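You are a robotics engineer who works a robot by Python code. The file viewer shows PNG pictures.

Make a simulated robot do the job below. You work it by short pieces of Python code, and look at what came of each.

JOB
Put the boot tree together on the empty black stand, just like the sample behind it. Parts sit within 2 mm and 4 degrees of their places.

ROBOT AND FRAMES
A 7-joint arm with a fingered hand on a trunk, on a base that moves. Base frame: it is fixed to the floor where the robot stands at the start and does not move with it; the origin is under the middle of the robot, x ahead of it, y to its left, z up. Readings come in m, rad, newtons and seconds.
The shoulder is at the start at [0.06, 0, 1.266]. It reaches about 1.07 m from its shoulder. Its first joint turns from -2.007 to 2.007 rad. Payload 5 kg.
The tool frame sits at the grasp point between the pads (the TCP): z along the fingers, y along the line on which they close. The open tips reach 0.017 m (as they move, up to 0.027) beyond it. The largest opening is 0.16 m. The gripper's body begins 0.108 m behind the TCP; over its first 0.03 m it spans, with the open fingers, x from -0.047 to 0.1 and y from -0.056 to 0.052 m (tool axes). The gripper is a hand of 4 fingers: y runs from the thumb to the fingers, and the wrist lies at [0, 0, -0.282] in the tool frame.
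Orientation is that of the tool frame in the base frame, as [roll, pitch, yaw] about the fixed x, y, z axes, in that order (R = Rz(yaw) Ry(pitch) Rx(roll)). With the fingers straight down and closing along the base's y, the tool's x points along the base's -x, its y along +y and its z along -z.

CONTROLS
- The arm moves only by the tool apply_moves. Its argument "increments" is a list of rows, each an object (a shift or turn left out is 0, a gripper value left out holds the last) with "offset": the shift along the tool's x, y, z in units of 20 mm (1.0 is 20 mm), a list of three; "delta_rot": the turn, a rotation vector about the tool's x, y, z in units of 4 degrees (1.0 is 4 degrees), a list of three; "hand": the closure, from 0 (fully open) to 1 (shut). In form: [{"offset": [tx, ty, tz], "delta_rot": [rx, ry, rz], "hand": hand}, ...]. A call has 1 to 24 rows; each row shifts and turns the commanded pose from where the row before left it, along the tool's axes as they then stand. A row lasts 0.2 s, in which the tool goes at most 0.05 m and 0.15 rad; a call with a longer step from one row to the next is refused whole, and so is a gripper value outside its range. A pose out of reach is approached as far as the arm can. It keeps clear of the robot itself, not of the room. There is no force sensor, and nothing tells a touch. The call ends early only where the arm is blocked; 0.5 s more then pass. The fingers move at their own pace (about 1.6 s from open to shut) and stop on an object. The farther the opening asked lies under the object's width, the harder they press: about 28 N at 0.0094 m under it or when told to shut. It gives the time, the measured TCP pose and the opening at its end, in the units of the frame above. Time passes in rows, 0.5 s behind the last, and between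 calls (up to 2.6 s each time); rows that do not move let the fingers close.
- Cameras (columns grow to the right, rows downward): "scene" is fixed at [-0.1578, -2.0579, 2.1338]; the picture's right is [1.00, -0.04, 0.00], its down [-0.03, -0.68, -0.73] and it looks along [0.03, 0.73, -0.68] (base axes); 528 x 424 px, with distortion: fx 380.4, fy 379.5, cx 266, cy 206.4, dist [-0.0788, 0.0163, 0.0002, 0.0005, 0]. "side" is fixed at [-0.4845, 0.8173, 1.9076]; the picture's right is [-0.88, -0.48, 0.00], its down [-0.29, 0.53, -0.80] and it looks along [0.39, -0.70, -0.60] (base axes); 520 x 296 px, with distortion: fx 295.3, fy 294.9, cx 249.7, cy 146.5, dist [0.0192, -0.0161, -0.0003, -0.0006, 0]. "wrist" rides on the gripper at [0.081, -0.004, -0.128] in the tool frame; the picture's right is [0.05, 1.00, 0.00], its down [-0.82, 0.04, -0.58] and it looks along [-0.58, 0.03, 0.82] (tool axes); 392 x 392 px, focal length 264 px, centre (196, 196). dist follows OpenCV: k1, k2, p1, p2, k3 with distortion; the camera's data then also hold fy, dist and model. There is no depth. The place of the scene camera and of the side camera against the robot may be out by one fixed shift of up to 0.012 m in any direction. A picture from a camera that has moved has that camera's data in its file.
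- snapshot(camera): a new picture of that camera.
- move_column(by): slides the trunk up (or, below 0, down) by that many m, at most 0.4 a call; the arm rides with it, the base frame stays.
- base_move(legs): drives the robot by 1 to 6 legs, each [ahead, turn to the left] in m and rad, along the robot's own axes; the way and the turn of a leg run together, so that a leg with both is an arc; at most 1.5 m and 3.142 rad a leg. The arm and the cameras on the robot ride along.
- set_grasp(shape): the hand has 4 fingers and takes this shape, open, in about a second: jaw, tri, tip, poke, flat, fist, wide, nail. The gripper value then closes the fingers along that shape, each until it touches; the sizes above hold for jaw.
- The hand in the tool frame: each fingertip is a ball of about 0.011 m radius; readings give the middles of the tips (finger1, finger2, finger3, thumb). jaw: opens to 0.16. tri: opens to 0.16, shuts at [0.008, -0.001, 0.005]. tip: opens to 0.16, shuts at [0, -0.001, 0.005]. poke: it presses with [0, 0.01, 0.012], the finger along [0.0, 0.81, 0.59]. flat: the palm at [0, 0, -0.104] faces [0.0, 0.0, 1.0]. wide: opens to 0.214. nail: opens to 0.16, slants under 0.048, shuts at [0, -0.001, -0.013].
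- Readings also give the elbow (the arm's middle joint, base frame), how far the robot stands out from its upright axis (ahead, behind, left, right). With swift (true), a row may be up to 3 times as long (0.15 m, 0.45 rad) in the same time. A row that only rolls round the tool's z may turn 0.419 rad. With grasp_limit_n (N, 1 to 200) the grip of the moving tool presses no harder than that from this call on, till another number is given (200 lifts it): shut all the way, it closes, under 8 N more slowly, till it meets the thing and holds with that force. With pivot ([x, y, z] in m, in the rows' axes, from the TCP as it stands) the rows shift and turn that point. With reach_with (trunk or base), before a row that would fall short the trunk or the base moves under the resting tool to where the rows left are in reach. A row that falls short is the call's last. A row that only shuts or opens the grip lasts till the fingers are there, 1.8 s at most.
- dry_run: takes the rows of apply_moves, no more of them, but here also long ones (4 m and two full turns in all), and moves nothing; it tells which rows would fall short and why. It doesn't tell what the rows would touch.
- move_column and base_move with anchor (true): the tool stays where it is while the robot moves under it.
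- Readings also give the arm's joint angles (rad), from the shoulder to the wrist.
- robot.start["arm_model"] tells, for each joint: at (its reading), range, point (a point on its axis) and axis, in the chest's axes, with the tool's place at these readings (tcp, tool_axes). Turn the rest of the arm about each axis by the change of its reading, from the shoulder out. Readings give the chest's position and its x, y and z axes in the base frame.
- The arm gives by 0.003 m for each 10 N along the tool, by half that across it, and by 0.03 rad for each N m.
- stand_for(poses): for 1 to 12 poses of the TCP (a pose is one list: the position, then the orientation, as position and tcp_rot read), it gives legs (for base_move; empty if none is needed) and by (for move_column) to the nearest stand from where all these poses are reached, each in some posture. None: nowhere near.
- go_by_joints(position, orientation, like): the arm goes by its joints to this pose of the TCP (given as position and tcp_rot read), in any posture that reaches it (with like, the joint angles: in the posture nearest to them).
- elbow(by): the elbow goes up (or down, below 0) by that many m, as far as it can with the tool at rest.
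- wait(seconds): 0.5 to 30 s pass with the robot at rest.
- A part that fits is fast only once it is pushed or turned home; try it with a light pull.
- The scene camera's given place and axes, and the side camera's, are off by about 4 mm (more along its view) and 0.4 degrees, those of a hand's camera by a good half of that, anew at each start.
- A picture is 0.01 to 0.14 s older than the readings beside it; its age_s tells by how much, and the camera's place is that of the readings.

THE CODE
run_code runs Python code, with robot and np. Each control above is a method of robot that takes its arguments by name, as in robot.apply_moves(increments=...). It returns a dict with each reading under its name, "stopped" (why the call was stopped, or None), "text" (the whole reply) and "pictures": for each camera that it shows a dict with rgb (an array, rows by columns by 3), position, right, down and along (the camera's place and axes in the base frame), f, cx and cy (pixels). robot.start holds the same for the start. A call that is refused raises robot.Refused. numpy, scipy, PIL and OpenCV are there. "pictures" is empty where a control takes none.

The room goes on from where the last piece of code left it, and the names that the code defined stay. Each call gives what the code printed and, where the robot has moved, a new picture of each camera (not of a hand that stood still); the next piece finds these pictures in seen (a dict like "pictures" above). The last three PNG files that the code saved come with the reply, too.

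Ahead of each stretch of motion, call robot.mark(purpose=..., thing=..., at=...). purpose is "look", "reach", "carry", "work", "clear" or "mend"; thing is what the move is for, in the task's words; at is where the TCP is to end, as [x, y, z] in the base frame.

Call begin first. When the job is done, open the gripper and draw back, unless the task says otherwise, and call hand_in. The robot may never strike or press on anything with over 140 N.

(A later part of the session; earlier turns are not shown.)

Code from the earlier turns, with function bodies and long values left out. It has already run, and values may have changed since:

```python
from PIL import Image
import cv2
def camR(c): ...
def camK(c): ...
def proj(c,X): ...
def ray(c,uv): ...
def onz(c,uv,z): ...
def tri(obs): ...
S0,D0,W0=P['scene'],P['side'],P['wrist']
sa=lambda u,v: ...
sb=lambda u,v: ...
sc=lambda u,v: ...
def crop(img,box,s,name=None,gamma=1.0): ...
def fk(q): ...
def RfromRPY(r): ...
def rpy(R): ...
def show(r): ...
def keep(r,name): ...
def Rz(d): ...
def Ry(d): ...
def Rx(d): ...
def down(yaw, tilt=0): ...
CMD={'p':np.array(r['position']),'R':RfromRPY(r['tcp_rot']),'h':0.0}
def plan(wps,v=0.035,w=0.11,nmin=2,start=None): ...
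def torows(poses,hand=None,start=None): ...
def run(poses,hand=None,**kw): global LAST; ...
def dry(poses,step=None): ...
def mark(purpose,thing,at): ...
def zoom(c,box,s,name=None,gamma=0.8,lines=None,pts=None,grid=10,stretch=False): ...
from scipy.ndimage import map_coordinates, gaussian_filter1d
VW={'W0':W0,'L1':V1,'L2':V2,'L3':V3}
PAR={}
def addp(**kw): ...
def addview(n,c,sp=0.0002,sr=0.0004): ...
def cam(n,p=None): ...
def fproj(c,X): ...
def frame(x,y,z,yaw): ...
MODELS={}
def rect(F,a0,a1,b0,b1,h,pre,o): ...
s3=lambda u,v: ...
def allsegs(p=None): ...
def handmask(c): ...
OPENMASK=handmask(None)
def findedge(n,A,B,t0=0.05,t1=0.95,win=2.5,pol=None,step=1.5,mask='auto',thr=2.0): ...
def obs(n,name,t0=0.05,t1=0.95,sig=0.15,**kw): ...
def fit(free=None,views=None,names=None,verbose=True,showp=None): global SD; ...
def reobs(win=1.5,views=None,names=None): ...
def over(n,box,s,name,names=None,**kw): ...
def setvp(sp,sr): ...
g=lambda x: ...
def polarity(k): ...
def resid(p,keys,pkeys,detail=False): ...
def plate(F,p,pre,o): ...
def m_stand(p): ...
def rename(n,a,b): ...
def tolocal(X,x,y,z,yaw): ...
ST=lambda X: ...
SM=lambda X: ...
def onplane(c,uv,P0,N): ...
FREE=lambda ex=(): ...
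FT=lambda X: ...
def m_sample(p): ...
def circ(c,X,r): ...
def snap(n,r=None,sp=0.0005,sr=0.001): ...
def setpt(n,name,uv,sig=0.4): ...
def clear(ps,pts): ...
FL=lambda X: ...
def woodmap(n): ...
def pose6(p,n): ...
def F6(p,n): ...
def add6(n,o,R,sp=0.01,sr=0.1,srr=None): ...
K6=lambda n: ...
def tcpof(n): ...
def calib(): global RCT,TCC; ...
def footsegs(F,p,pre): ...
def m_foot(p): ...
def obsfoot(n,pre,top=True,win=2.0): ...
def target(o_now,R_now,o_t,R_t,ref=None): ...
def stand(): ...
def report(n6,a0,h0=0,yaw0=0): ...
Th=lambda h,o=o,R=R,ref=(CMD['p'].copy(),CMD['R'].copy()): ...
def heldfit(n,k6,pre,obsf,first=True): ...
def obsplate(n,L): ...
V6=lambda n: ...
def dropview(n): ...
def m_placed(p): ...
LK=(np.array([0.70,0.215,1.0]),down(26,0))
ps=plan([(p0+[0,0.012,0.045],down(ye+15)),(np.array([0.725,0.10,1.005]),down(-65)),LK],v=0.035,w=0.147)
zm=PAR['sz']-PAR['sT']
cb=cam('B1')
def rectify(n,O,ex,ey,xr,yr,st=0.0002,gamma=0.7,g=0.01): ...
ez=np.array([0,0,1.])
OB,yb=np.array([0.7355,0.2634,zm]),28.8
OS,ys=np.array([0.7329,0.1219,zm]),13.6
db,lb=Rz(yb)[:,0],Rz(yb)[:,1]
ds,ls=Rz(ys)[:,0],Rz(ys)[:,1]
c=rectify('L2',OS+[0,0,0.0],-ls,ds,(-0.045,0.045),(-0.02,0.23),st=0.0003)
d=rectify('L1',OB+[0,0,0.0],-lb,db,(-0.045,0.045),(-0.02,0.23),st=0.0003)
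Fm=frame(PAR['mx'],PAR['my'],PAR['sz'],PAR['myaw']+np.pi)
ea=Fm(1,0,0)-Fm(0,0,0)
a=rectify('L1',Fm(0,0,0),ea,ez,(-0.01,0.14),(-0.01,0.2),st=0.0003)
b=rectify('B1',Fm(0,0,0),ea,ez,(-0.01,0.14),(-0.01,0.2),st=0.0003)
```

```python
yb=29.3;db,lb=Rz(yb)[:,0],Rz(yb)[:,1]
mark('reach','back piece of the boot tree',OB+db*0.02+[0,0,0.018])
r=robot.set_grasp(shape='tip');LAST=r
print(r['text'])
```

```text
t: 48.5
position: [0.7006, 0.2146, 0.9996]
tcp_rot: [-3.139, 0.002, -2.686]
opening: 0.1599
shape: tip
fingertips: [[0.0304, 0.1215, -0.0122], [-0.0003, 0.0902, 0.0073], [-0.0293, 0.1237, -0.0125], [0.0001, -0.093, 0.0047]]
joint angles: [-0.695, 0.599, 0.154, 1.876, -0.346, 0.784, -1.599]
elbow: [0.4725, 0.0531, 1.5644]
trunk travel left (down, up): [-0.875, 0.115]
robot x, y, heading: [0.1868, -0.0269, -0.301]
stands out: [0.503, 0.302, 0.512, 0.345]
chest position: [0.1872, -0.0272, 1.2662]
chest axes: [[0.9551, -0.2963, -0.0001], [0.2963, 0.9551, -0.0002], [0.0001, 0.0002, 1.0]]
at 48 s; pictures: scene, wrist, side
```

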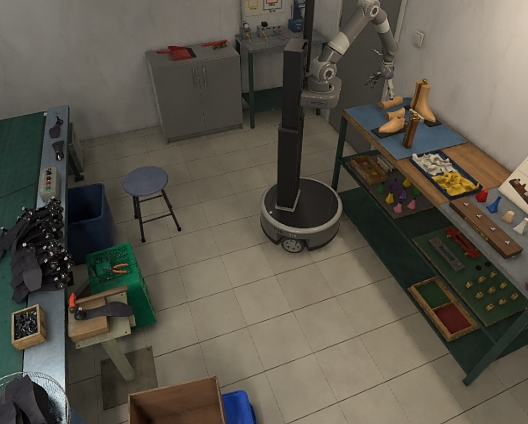

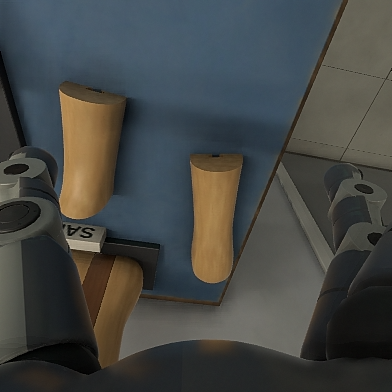

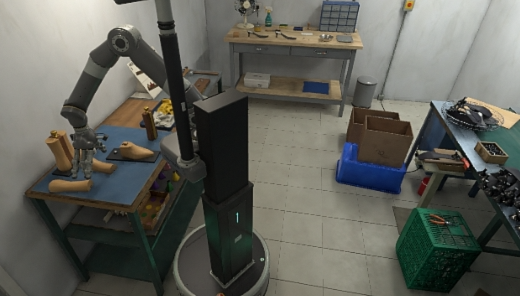

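```python
AL=38
BIAS=np.array([0.0008,0.0,0.0])   # actual minus commanded
Pp=OB+db*0.020+[0,0,0.0138]
Rg=down(yb,AL);G=(Pp-Rg@np.array([0,-0.001,0.0053])-BIAS,Rg)
Gp=(G[0]+[0,0,0.05]-db*0.022,down(yb,AL-6))
ps=plan([Gp,G],v=0.022,w=0.1)
# the whole planned way, for reach only
Lp=0.170;piv=OB+db*0.19
def arc(th,tilt):
    th=np.radians(th);Pq=piv-db*(Lp*np.cos(th)-0.0138*np.sin(th))+ez*(Lp*np.sin(th)+0.0138*np.cos(th));R=down(yb,tilt)
    return (Pq-R@np.array([0,-0.001,0.0053])-BIAS,R)
Fs,Rs=stand();sy_=np.degrees(PAR['syaw'])
test=plan([Gp,G,arc(16,AL),arc(32,AL),arc(50,AL-18),arc(70,0),(np.array([0.86,0.2,1.09]),down(26,-20)),(Fs(0.094,0,0.21),down(sy_,-20)),(Fs(0.094,0,0.17),down(sy_,-20))])
dry(test)
mark('reach','back piece of the boot tree',G[0])
r=run(ps,hand=0.42)
c=snap('B2');print(r['fingertips'])
zoom(c,(0,0,392,392),3,'a.png',gamma=0.7,lines=[np.array([OB-lb*0.03,OB+lb*0.03]),np.array([OB+ez*0.04,OB+ez*0.04+db*0.19])]);
```

```text
every row is in reach
fingertips at the last pose, as now bent (base frame): [[0.76, 0.117, 1.054], [0.792, 0.097, 1.026], [0.811, 0.141, 1.035], [0.864, -0.071, 1.029]]
t 51.2 pos [0.7507, 0.2721, 0.87] err mm [ 1.9 -0.4  0. ] deg [-0.01 -0.12  0.19] open 0.0914 q [-1.079, 0.916, -0.209, 2.096, 0.056, -0.602, -1.124] chest z 1.2659
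[[0.0308, 0.1256, -0.0146], [0.0002, 0.057, 0.0056], [-0.0305, 0.1253, -0.0154], [-0.0001, -0.0584, 0.0036]]
at 51 s; pictures: scene, wrist, side, a.png
```

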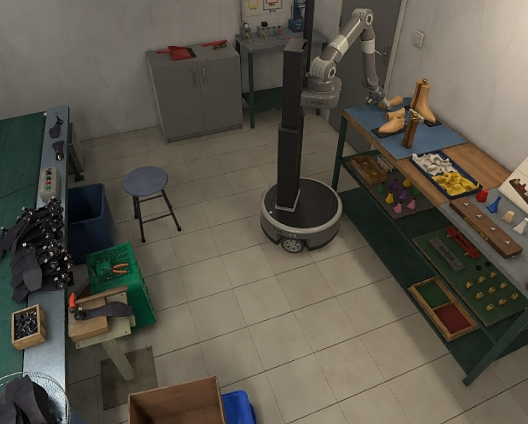

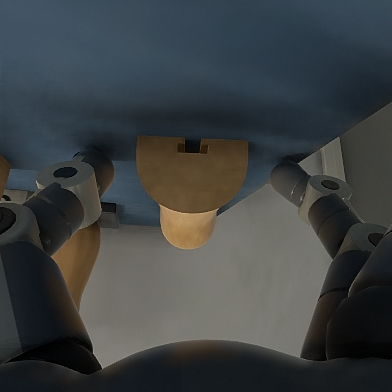

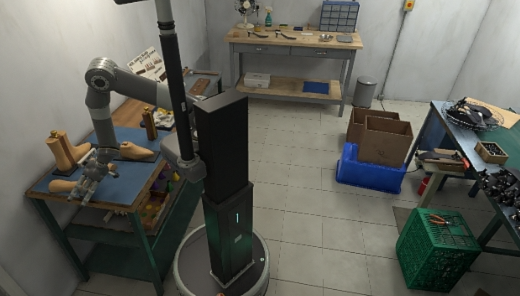

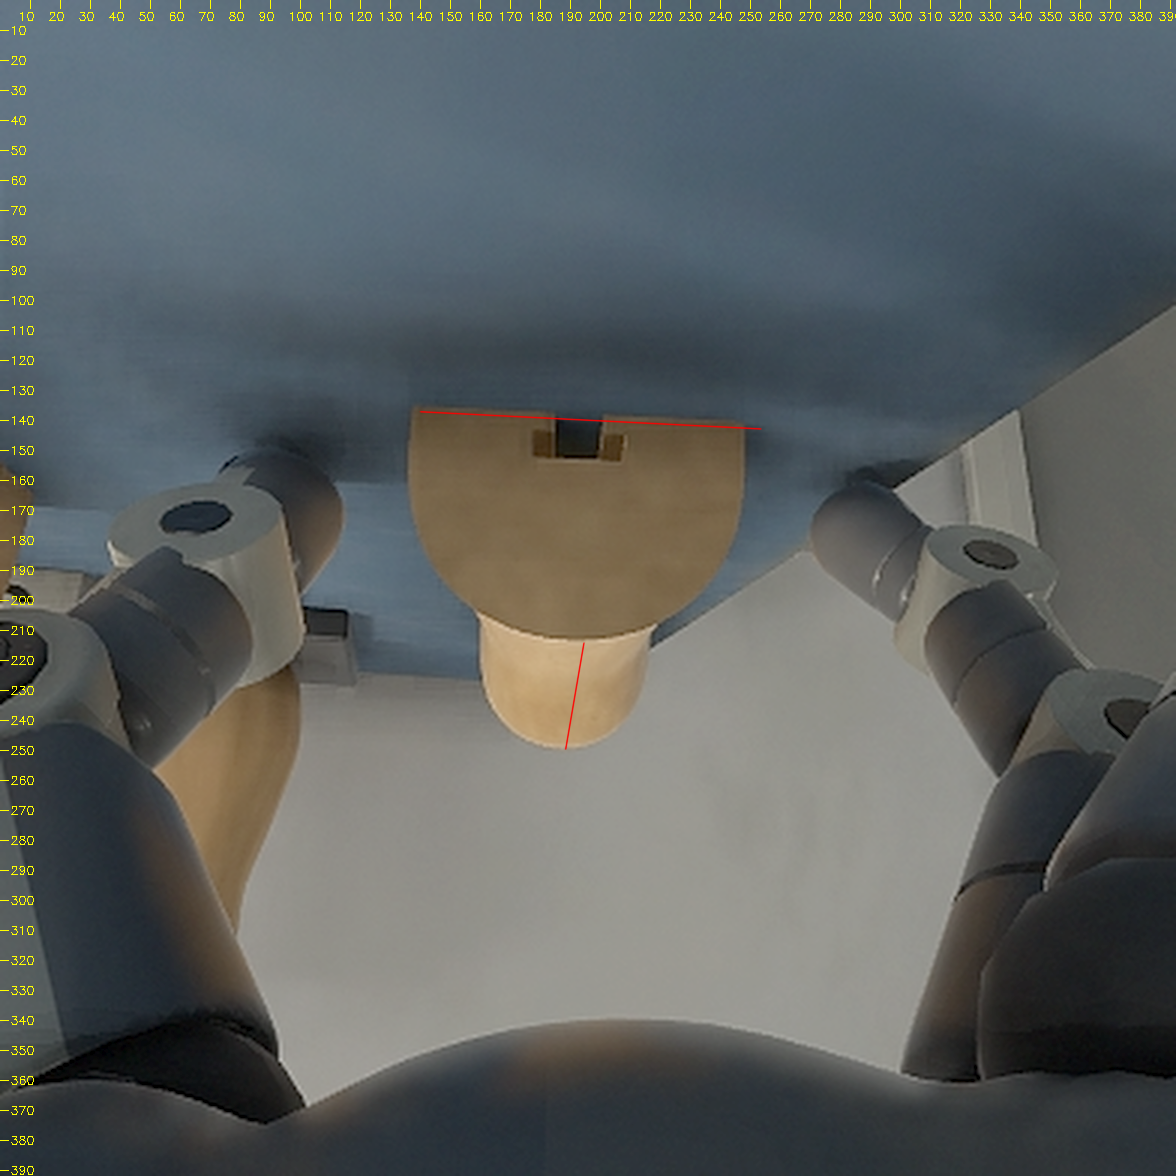

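```python
addp(BH=(0.19,0.005),Bw=(0.0298,0.002),Bd=(0.040,0.003),lx=(OB[0],.005),ly=(OB[1],.005),lyaw=(np.radians(yb),0.02))
def slotsegs(F,p,pre,H,sg,w,dp,h0=0):
    # sg=+1: the wood lies toward +a (back piece), -1: toward -a (shin)
    o={};n=p['nw']/2;t=p['tw']/2;lip=sg*p['lip'];td=sg*p['td']
    for s,nm in((1,'L'),(-1,'R')):
        o[pre+'bot'+nm]=(F(0,s*0.006,h0),F(0,s*0.021,h0))
        o[pre+'top'+nm]=(F(0,s*0.007,H),F(0,s*0.028,H))
        o[pre+'neck'+nm]=(F(0,s*n,h0),F(0,s*n,H))
        o[pre+'neckin'+nm]=(F(lip,s*n,h0),F(lip,s*n,H))
        o[pre+'tside'+nm]=(F(lip,s*t,H),F(td,s*t,H))
        o[pre+'lip'+nm]=(F(lip,s*n,H),F(lip,s*t,H))
        o[pre+'c'+nm]=F(0,s*w,H);o[pre+'T'+nm]=F(td,s*t,H);o[pre+'n'+nm]=F(0,s*n,h0);o[pre+'m'+nm]=F(0,s*n,H)
    o[pre+'tback']=(F(td,-t,H),F(td,t,H))
    o[pre+'apex']=(F(sg*dp,-0.003,H),F(sg*dp,0.003,H))
    return o
def backsegs(F,p,pre): return slotsegs(F,p,pre,p['BH'],1,p['Bw'],p['Bd'])
def m_lying(p):
    d,l=Rz(np.degrees(p['lyaw']))[:,0],Rz(np.degrees(p['lyaw']))[:,1];O=np.array([p['lx'],p['ly'],p['sz']-p['sT']+p['fdz']])
    return backsegs(lambda a,b,h:O+ez*a+l*b+d*(p['BH']-h),p,'L')
MODELS['lying']=m_lying
VW['B1']['mask']=None
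for n_,w_ in(('B1',2),('B2',4)):
    for s_ in('LtopL','LtopR'): obs(n_,s_,0.05,0.9,win=w_,sig=0.25)
    obs(n_,'Lapex',0,1,win=w_,sig=0.4,step=0.7)
setpt('B2','LcL',(248.2,141.3),0.5);setpt('B2','LcR',(137.6,135.2),0.5);setpt('B2','LTL',(207.3,154),0.5);setpt('B2','LTR',(177.3,152.3),0.5)
setpt('B1','LcL',(242.2,154.3),0.5);setpt('B1','LcR',(189.9,154.2),0.5)
fit(showp=['lx','ly','lyaw','Bw','Bd','sz','sT','fdz','cx','cy','cz'])
calib();ph,Rh=tcpof('B2');zm=PAR['sz']-PAR['sT']
OB=np.array([PAR['lx'],PAR['ly'],zm]);
for f in LAST['fingertips']: print((ph+Rh@np.array(f)-OB)@np.array([db,lb,ez]).T)
```

```text
cost 150.5 L1:tr=0.54/0.24(98) L1:un=0.22/0.28(52) L2:tr=0.39/0.18(114) L2:tl=-0.57/0.39(83) L1:stf=0.36/0.17(8) L2:stf=0.62/0.08(13) L3:FtopR=0.23/0.25(12) L3:FneckinR=0.35/0.24(13) L3:FtsideL=-0.59/0.12(5) L3:FlipR=0.34/0.12(4) G2:Gfront=-0.30/0.30(14) G3:Gfront=0.04/0.34(24) G5:Jfront=0.32/0.24(25) G5:JneckinL=0.27/0.24(24) H4:tl=-0.12/0.32(24) H7:OtsideR=-0.14/0.29(12) H7:Ofront=0.14/0.38(25) H4:KTL=[0.4 0. ] G5:JnR=[-0.3 -0.3] B2:LcL=[-0.  -0.6] B2:LTL=[ 0.9 -0.1] B1:LcL=[-0.4 -0.2]
cx=1.26±0.32  cy=1.39±0.71  cz=-1.82±0.82  sz=862.79±1.06  sT=10.70±0.58  fdz=-0.80±0.41  Bw=29.79±0.24  Bd=41.24±0.32  lx=735.83±0.65  ly=263.28±0.55  lyaw=29.22±0.37d
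[-0.0175  0.1263  0.0105]
[0.0192 0.0578 0.0136]
[0.0302 0.1261 0.049 ]
[ 0.0184 -0.0576  0.0154]
at 51 s; pictures: none, as the robot has not moved
```

```python
mark('reach','back piece of the boot tree',CMD['p'])
r=run([(CMD['p'],CMD['R'])],hand=1.0,grasp_limit_n=10)
c=snap('B3');print(r['fingertips'])
Pp=CMD['p']+CMD['R']@np.array([0,-0.001,0.0053]);Lp=0.171;hp=0.0145
piv=Pp+db*Lp-ez*hp
def arc(th,tilt,extra=0):
    th=np.radians(th);Pq=piv-db*(Lp*np.cos(th)-hp*np.sin(th))+ez*(Lp*np.sin(th)+hp*np.cos(th)+extra);R=down(yb,tilt)
    return (Pq-R@np.array([0,-0.001,0.0053]),R)
if 0.045<r['opening']<0.065:
    mark('carry','back piece of the boot tree',arc(32,AL)[0])
    r=run([arc(t,AL) for t in (1,3,6,10,15,20,25,29,32)])
    c=snap('B4');print(r['fingertips'])
    Image.fromarray(np.hstack([zoom(VW[n],(50,50,350,330),2,gamma=0.7) for n in('B3','B4')])).save('a.png')
```

```text
t 52.1 pos [0.7502, 0.2722, 0.87] err mm [ 1.4 -0.3  0. ] deg [-0.01 -0.12  0.19] open 0.0748 q [-1.079, 0.916, -0.209, 2.094, 0.056, -0.602, -1.124] chest z 1.2658
[[0.0308, 0.1256, -0.0146], [-0.0003, 0.0484, 0.006], [-0.0305, 0.1253, -0.0154], [0.0002, -0.0502, 0.0033]]
at 52 s; pictures: scene, wrist, side
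```

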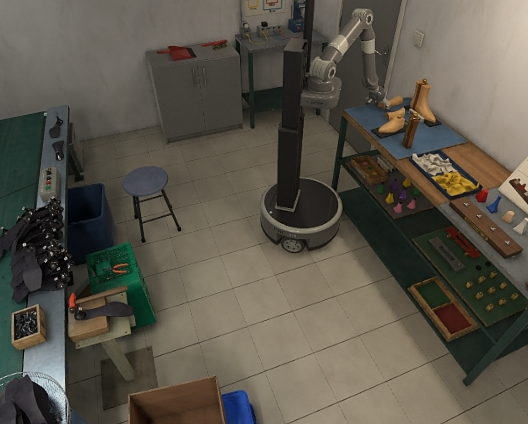

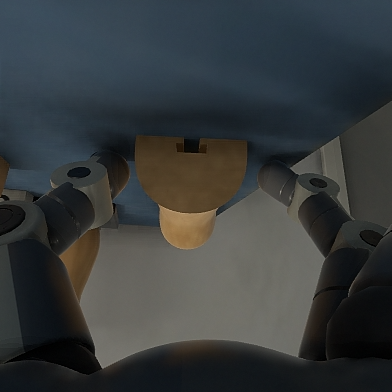

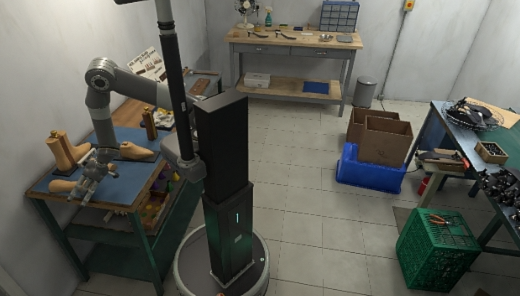

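```python
r=robot.wait(seconds=1.2);LAST=r;print(r['opening'],r['fingertips'],r['position'])
dropview('B3');c=snap('B3')
zoom(c,(50,50,350,330),3,'a.png',gamma=0.7);
```

```text
0.0558 [[0.0308, 0.1256, -0.0146], [0.0, 0.0368, 0.0072], [-0.0305, 0.1253, -0.0154], [-0.0007, -0.0431, 0.004]] [0.7498, 0.2726, 0.8704]
at 53 s; pictures: scene, wrist, side, a.png
```

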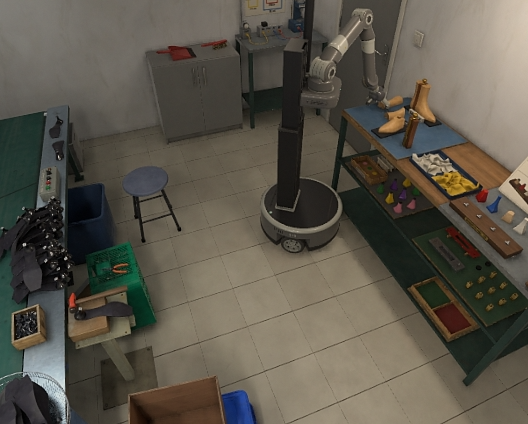

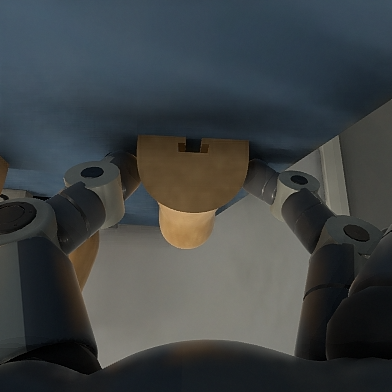

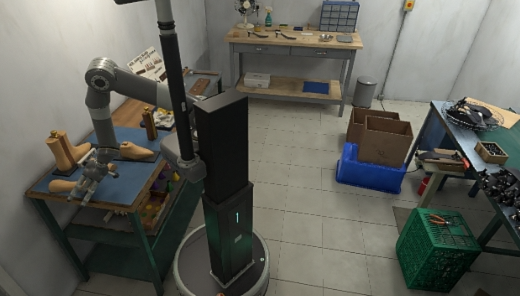

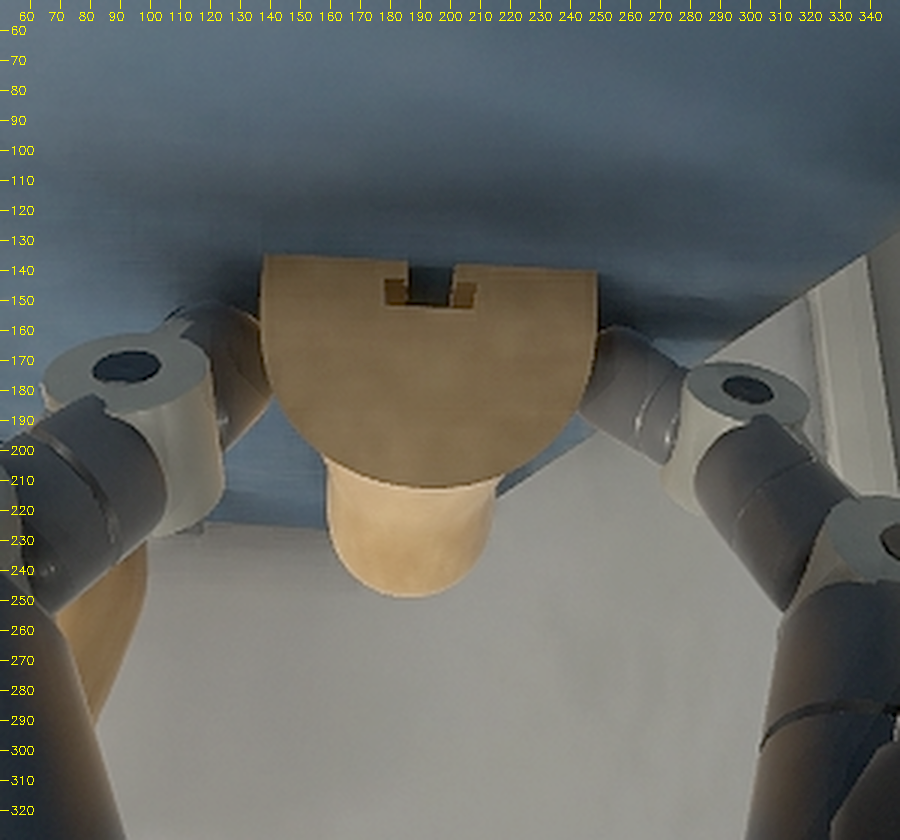

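```python
mark('carry','back piece of the boot tree',arc(32,AL)[0])
r=run([arc(t,AL) for t in (0.7,2,5,9,14,19,24,28,31,32)])
c=snap('B4');print(r['fingertips'])
zoom(c,(0,0,392,392),3,'a.png',gamma=0.7);
s=robot.snapshot(camera='side')['pictures']['side'];s2=robot.snapshot(camera='scene')['pictures']['scene']
Image.fromarray(np.hstack([crop(s['rgb'],(35,130,125,210),8,gamma=0.8),crop(s2['rgb'],(350,60,440,140),8,gamma=0.8)])).save('c.png')
```

```text
t 55.8 pos [0.7782, 0.2879, 0.9575] err mm [ 0.  -1.  -0.9] deg [ 0.03 -0.1   0.22] open 0.0011 q [-1.059, 0.719, -0.208, 2.077, -0.082, -0.358, -1.164] chest z 1.2658
[[0.0305, 0.1235, -0.0144], [0.0002, 0.0086, 0.0056], [-0.03, 0.1239, -0.0155], [0.0002, -0.0153, 0.0043]]
at 56 s; pictures: scene, wrist, side, a.png, c.png
```

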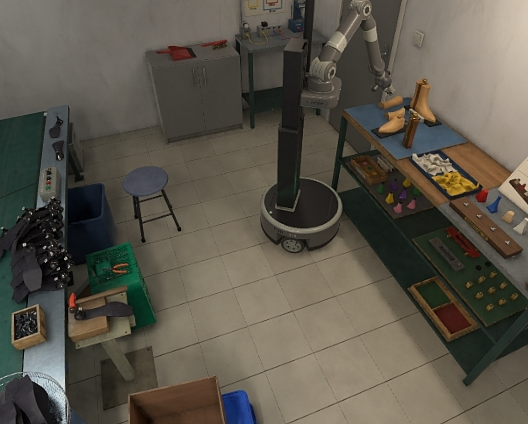

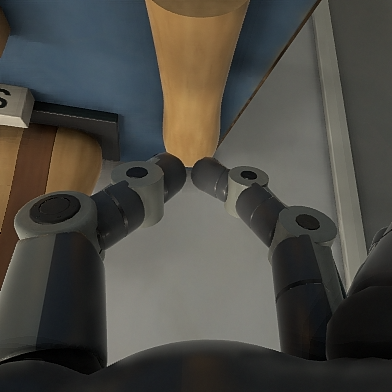

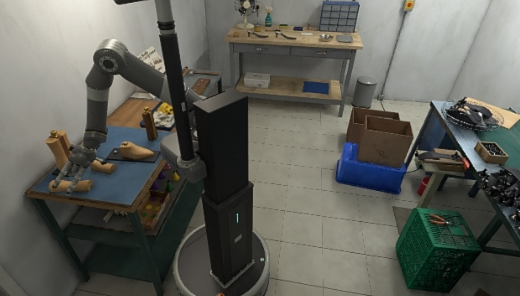

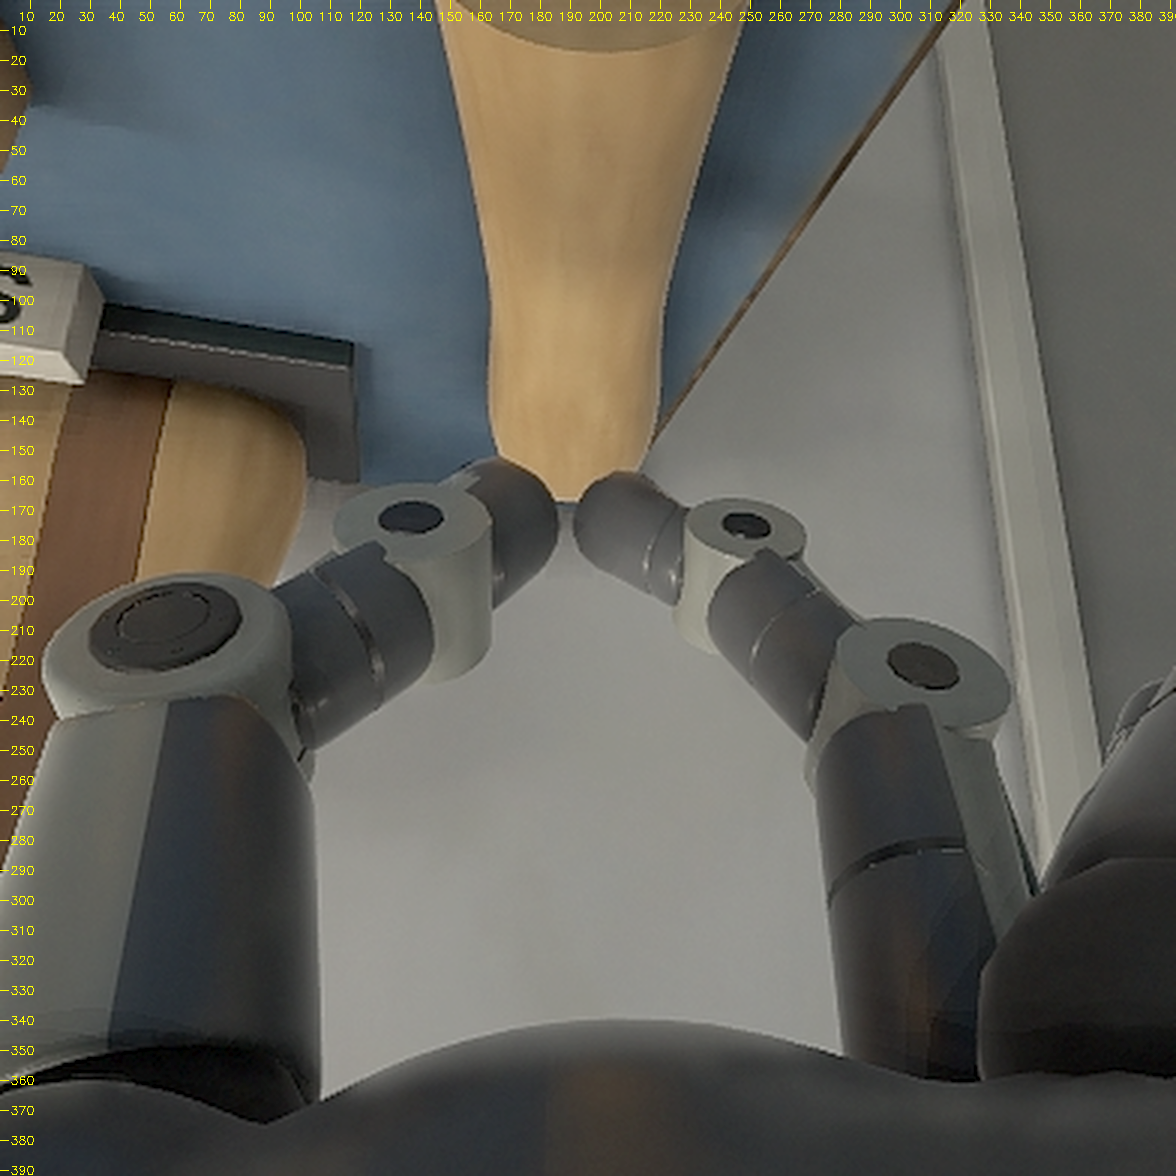

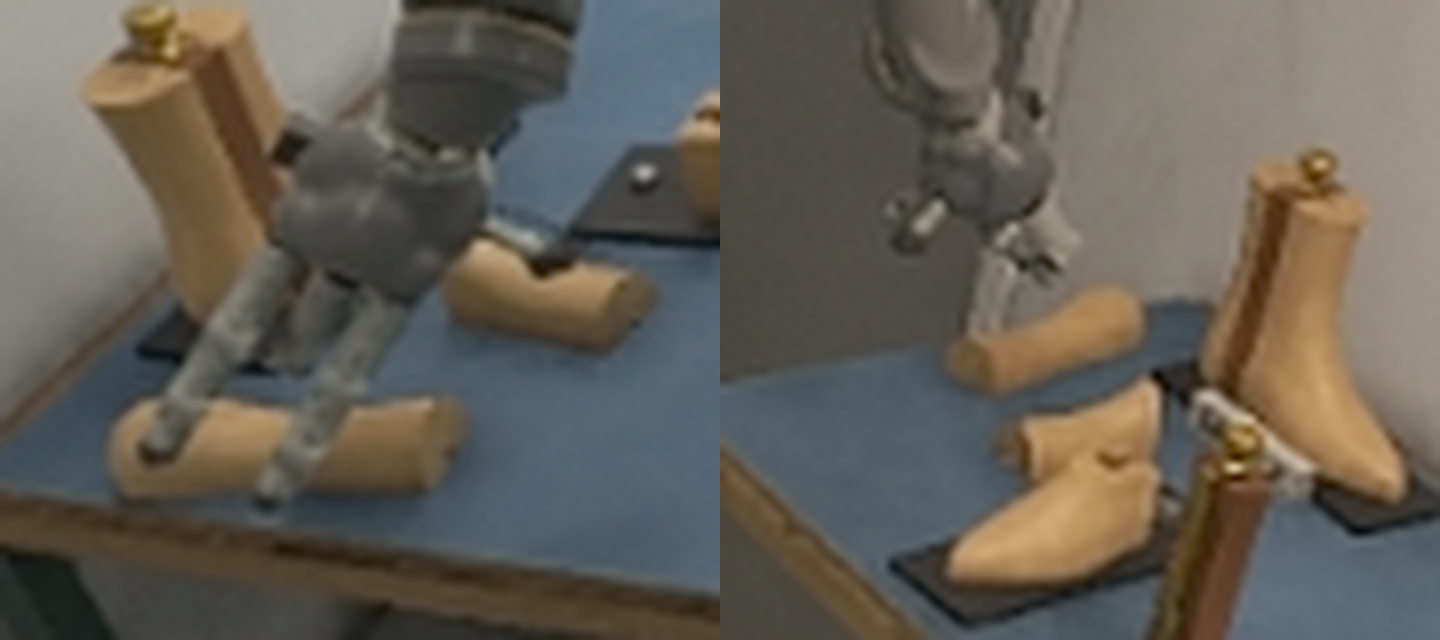

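```python
a=rectify('B4',OB+[0,0,0.012],-lb,db,(-0.045,0.045),(-0.02,0.23),st=0.0003);b=rectify('B1',OB+[0,0,0.012],-lb,db,(-0.045,0.045),(-0.02,0.23),st=0.0003)
c=rectify('B4',OB+[0,0,0.0405],-lb,db,(-0.045,0.045),(-0.02,0.23),st=0.0003);d=rectify('B1',OB+[0,0,0.0405],-lb,db,(-0.045,0.045),(-0.02,0.23),st=0.0003)
Image.fromarray(np.hstack([a,b,c,d])).save('a.png')
Image.fromarray(rectify('B2',OB,-lb,ez,(-0.04,0.04),(-0.005,0.05),st=0.0001,g=0.005)).save('b.png')
def horiz(psi,dip=0):
    # fingers toward psi, camera on top
    return down(psi+180,-(90-dip))
print(horiz(70).round(2))
Gj=(np.r_[(OB+db*0.08)[:2],0.870],down(yb,0))
SP=np.array([0.625,0.17,zm])
def standpose(h,psi=70): return (SP+[0,0,0.11+h],horiz(psi))
for psi in (60,70,90):
    w1=(Gj[0]+[-0.01,-0.005,0.06],down(yb-8,-5))
    w2=(np.array([0.72,0.25,1.0]),down(yb-(209-psi)*0.5,-42))
    test=plan([Gj,w1,w2,standpose(0.04,psi),standpose(0,psi),(SP+[0,0,0.2],down(psi+180,-45)),(SP+[0,0,0.23],down(psi+180,0)),(SP+[0,0,0.175],down(psi+180,0))])
    dry(test)
```

```text
[[ 0.    0.94  0.34]
 [ 0.   -0.34  0.94]
 [ 1.    0.   -0.  ]]
would fall short: row 15, 16, 17, 18, 19 (row 15: joint 4 at its end (1 is at the shoulder); short by 0.025 m and 0.192 rad; another posture of the arm reaches the last pose; with reach_with the robot looks for a place from which the rows are in reach)
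fingertips at the last pose, as now bent (base frame): [[0.748, 0.133, 1.041], [0.632, 0.165, 1.021], [0.718, 0.081, 1.042], [0.611, 0.177, 1.023]]
every row is in reach
fingertips at the last pose, as now bent (base frame): [[0.752, 0.156, 1.041], [0.633, 0.167, 1.021], [0.732, 0.099, 1.042], [0.61, 0.175, 1.023]]
every row is in reach
fingertips at the last pose, as now bent (base frame): [[0.749, 0.2, 1.041], [0.633, 0.169, 1.021], [0.75, 0.14, 1.042], [0.609, 0.169, 1.023]]
at 56 s; pictures: scene, wrist, side, a.png, b.png
```

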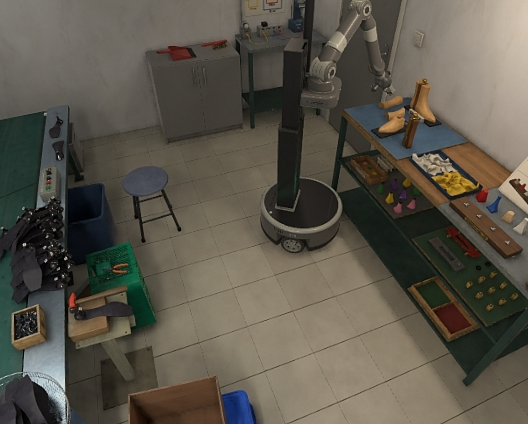

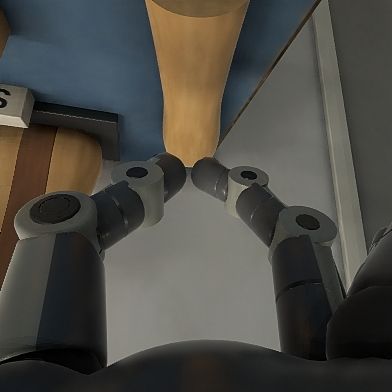

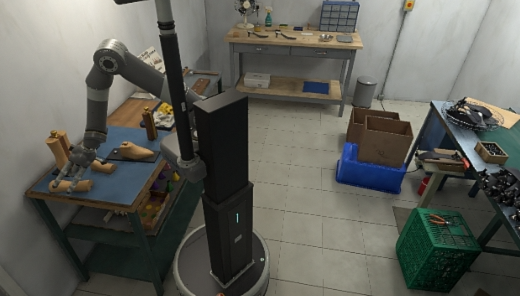

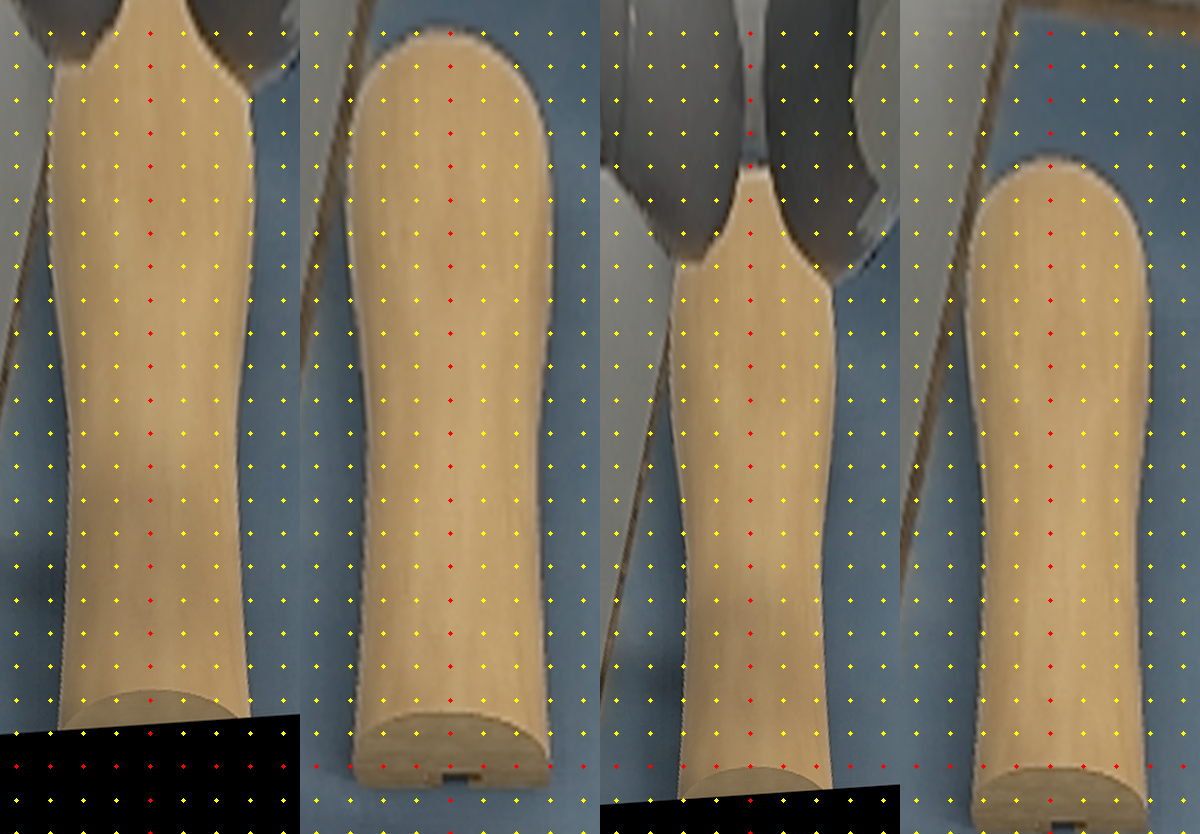

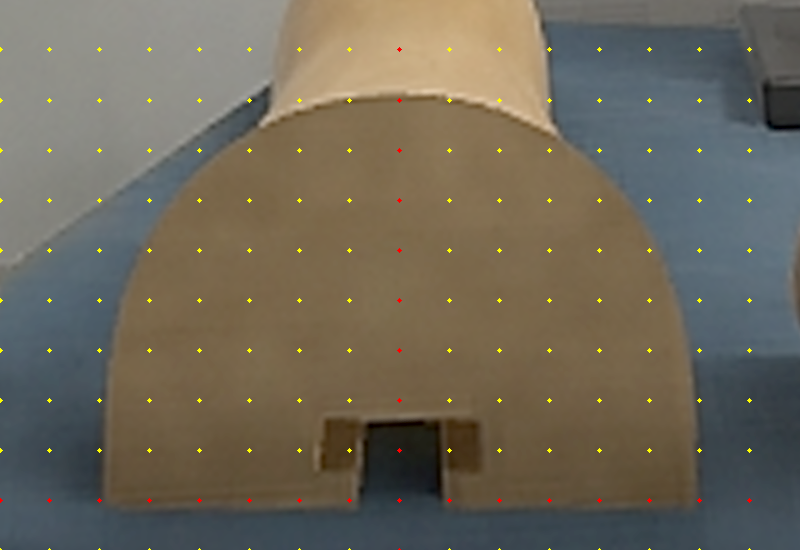

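```python
yb=29.5;db,lb=Rz(yb)[:,0],Rz(yb)[:,1]
OB2=OB-lb*0.0014
Gj=(np.r_[(OB2+db*0.082+lb*0.001)[:2]-BIAS[:2],0.870],down(yb,0))
mark('mend','back piece of the boot tree',Gj[0])
r=robot.set_grasp(shape='jaw');LAST=r
ps=plan([(Gj[0]+[0,0,0.055]-db*0.004,down(yb,5)),Gj],v=0.02,w=0.11)
print(len(ps))
r=run(ps,hand=0.4,grasp_limit_n=200)
c=snap('B5');print(r['fingertips'])
zoom(c,(0,0,392,392),3,'a.png',gamma=0.7);
a=rectify('B5',OB2+[0,0,0.012],-lb,db,(-0.08,0.08),(-0.02,0.23),st=0.0003)
Image.fromarray(a).save('b.png')
calib();ph,Rh=tcpof('B5')
for f in LAST['fingertips']: print((ph+Rh@np.array(f)-OB2)@np.array([db,lb,ez]).T)
```

```text
10
t 59.2 pos [0.8082, 0.303, 0.8704] err mm [ 1.6 -0.3  0.4] deg [-0.11  0.13  0.33] open 0.0948 q [-0.749, 1.107, 0.176, 1.274, -0.464, 0.913, -1.646] chest z 1.2659
[[0.0297, 0.0579, 0.0058], [-0.0004, 0.0576, 0.0055], [-0.0298, 0.0579, 0.0063], [0.0001, -0.0614, 0.0042]]
[0.0531 0.0591 0.0127]
[0.0832 0.0589 0.013 ]
[0.1126 0.0594 0.0121]
[ 0.0833 -0.0601  0.014 ]
at 59 s; pictures: scene, wrist, side, a.png, b.png
```

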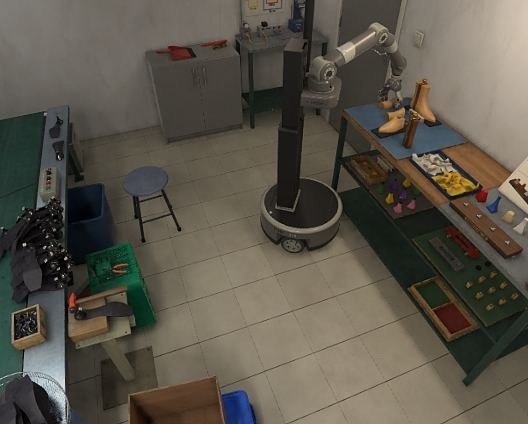

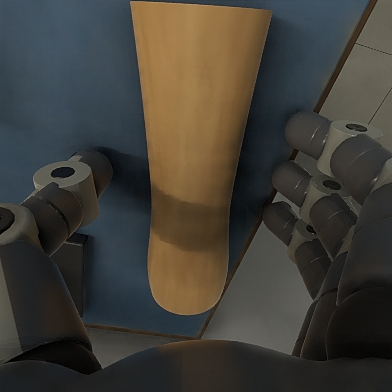

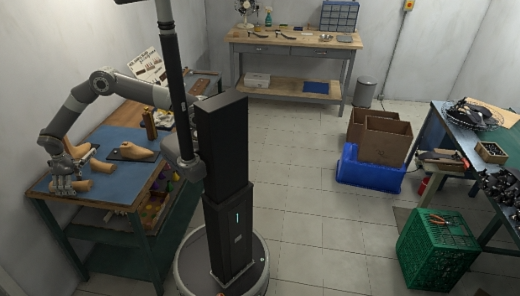

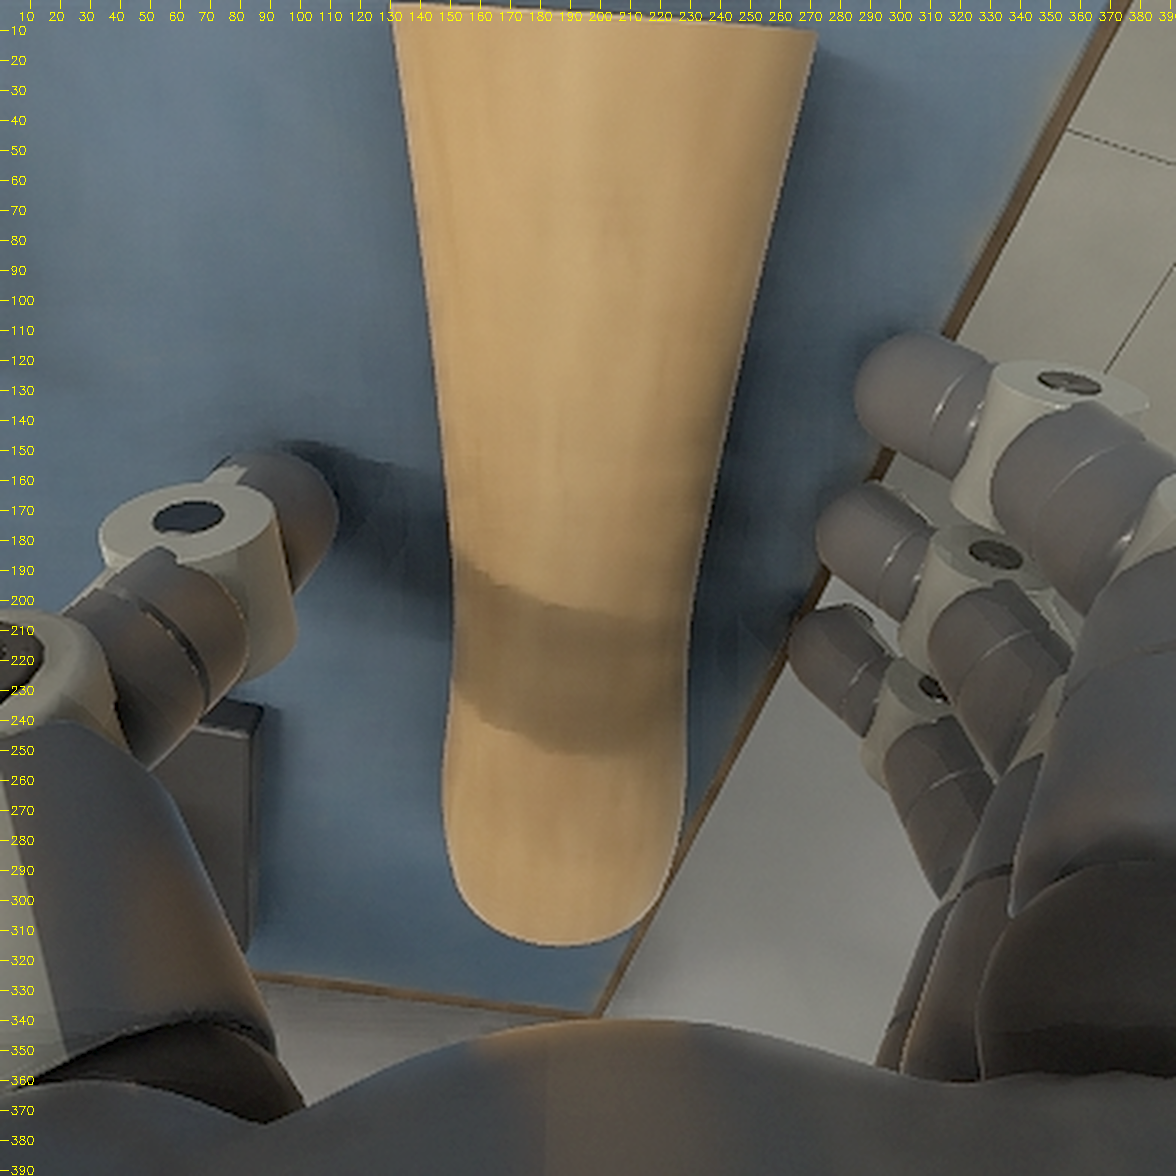

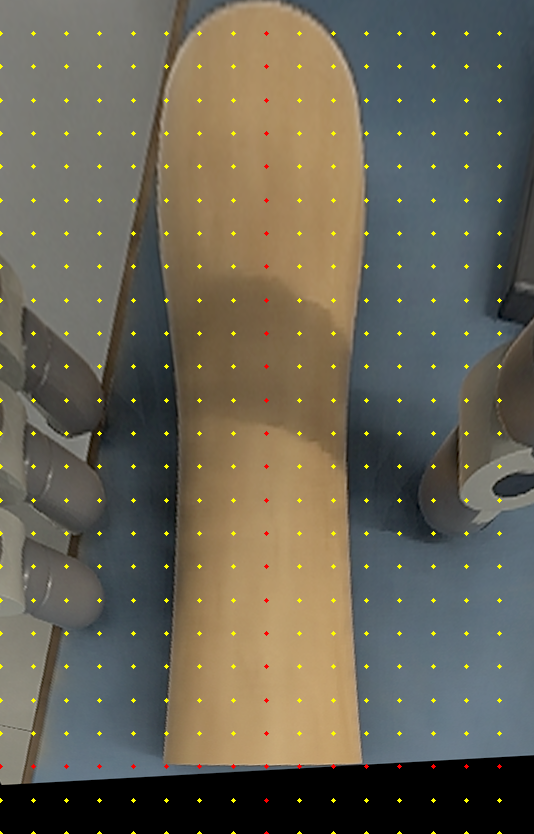

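```python
p0=CMD['p'].copy();R0=CMD['R']
mark('mend','back piece of the boot tree',p0-[0,0,0.0012])
r=run([(p0-[0,0,0.0003],R0),(p0-[0,0,0.0012],R0)]+[(p0-[0,0,0.0012],R0)]*6,hand=1.0)
c=snap('B6');print(r['fingertips'])
p0=CMD['p'].copy()
mark('carry','back piece of the boot tree',p0+[0,0,0.012])
r=run([(p0+[0,0,z],R0) for z in (0.002,0.006,0.012)])
c=snap('B7');print(r['fingertips'])
Image.fromarray(np.hstack([zoom(VW[n],(50,0,350,340),2,gamma=0.7) for n in('B6','B7')])).save('a.png')
```

```text
t 61.9 pos [0.8081, 0.3042, 0.8704] err mm [1.5 0.9 1.6] deg [-0.03  0.24  0.21] open 0.0689 q [-0.749, 1.105, 0.176, 1.276, -0.463, 0.913, -1.644] chest z 1.2659
[[0.0302, 0.045, 0.0055], [0.0001, 0.0568, 0.0065], [-0.0301, 0.0514, 0.0061], [-0.0001, -0.0411, 0.0044]]
t 63.0 pos [0.8071, 0.3026, 0.8835] err mm [ 0.5 -0.7  2.7] deg [ 0.03 -0.12 -0.02] open 0.0457 q [-0.749, 1.079, 0.176, 1.293, -0.464, 0.918, -1.637] chest z 1.266
[[0.0299, 0.037, 0.0066], [0.0003, 0.0384, 0.0051], [-0.0302, 0.0383, 0.005], [0.0003, -0.025, 0.0023]]
at 63 s; pictures: scene, wrist, side, a.png
```

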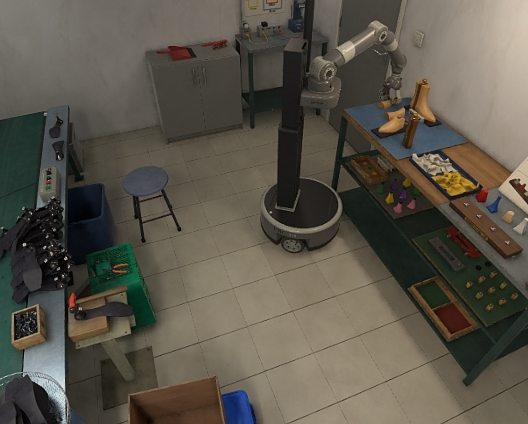

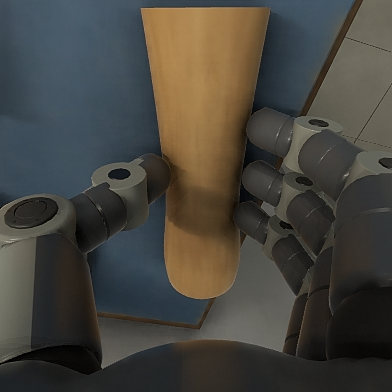

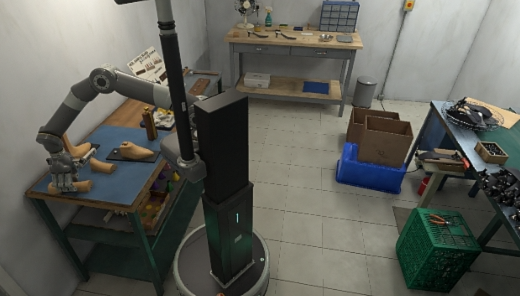

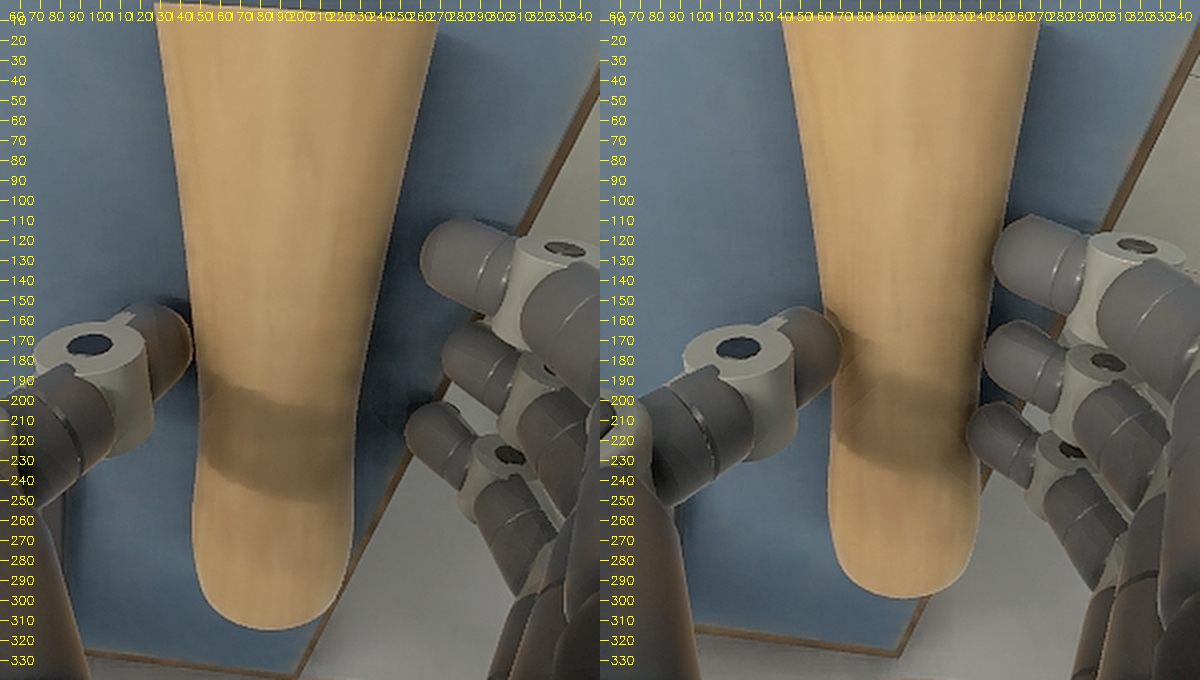

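```python
def centreline(n,O,d,l,h,ss,wr=0.045):
    out=[]
    for s_ in ss:
        ys=np.arange(-wr,wr,0.0001);X=O+ez*h+d*s_+np.outer(ys,l);uv=fproj(cam(n),X)-0.5
        w=map_coordinates(woodmap(n),[uv[:,1],uv[:,0]],order=1,mode='nearest')>0.08
        i=len(ys)//2;a=i;b=i
        while a>0 and w[a]:a-=1
        while b<len(ys)-1 and w[b]:b+=1
        out.append((s_,(ys[a]+ys[b])/2,ys[b]-ys[a]))
    return np.array(out)
dropview('B7');c=snap('B7')
for n in('B5','B7'):
    cl=centreline(n,OB2,db,lb,0.012,[0.01,0.02,0.03,0.04,0.135,0.145,0.155,0.165]);print(n,np.round(cl*1000,1).T,np.polyfit(cl[:,0],cl[:,1],1))
Image.fromarray(rectify('B7',OB2+[0,0,0.012],-lb,db,(-0.08,0.08),(-0.02,0.23),st=0.0003)).save('b.png')
print(robot.snapshot(camera='wrist')['text'])
```

```text
B5 [[ 10.   20.   30.   40.  135.  145.  155.  165. ]
 [  1.4   1.4   1.4   1.4   1.4   1.5   1.5   1.9]
 [ 58.8  57.4  56.   54.7  56.1  58.7  61.   62.8]] [0.0015 0.0013]
B7 [[ 10.   20.   30.   40.  135.  145.  155.  165. ]
 [  4.3   5.    5.5   5.8  13.9  13.5  12.6  13.3]
 [ 58.8  57.5  56.1  54.8  62.1  62.8  61.9  63.2]] [0.0637 0.0036]
taken
at 63 s; pictures: b.png
```

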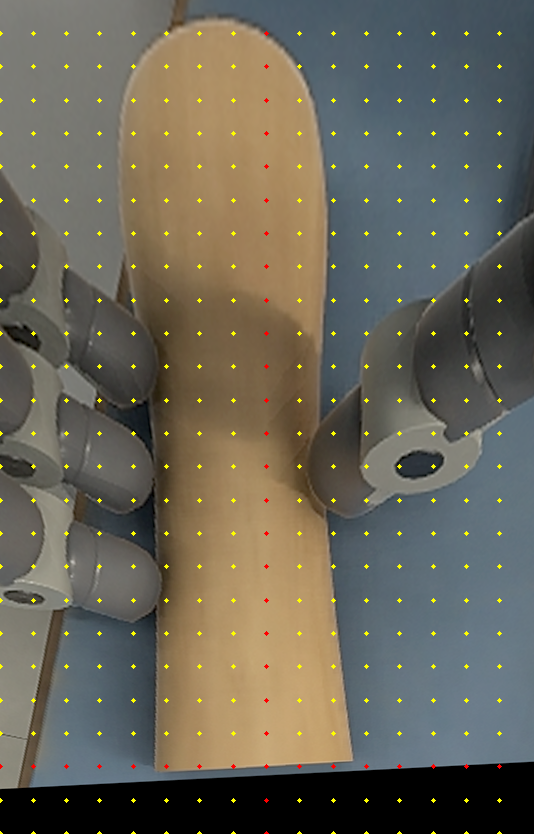

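```python
OB3=OB2+lb*0.0038;yb=32.7;db,lb=Rz(yb)[:,0],Rz(yb)[:,1]
Gj=(np.r_[(OB3+db*0.078+lb*0.0012)[:2]-BIAS[:2],0.8718],down(yb,0))
p0=CMD['p'].copy();R0=CMD['R']
top=(np.r_[Gj[0][:2],p0[2]],Gj[1])
ps=[(p0,R0)]+plan([top],nmin=2)+plan([Gj],start=top,nmin=3)
mark('mend','back piece of the boot tree',Gj[0])
r=run(ps,hand=0.5)
c=snap('B8');print(r['fingertips'])
cl=centreline('B8',OB3,db,lb,0.012,[0.01,0.02,0.03,0.04,0.135,0.145,0.155,0.165]);print(np.round(cl*1000,1).T,np.polyfit(cl[:,0],cl[:,1],1))
ph,Rh=tcpof('B8')
for f in LAST['fingertips']: print((ph+Rh@np.array(f)-OB3)@np.array([db,lb,ez]).T)
```

```text
t 65.4 pos [0.7999, 0.308, 0.8706] err mm [ 1.1 -0.5 -1.2] deg [-0.28  0.16  0.11] open 0.0803 q [-0.754, 1.093, 0.187, 1.302, -0.478, 0.899, -1.665] chest z 1.2658
[[0.0294, 0.0512, 0.005], [0.0002, 0.0511, 0.0061], [-0.03, 0.0516, 0.0068], [0.0004, -0.0533, 0.0039]]
[[ 10.   20.   30.   40.  135.  145.  155.  165. ]
 [ -0.7  -0.7  -0.7  -0.6  -0.7   1.1  -0.6  -0.7]
 [ 58.9  57.6  56.3  55.2  56.9  63.1  61.9  63. ]] [ 0.0032 -0.0008]
[0.0486 0.0521 0.0149]
[0.0778 0.0521 0.0137]
[0.108  0.0526 0.0129]
[ 0.0778 -0.0523  0.0162]
at 65 s; pictures: scene, wrist, side
```

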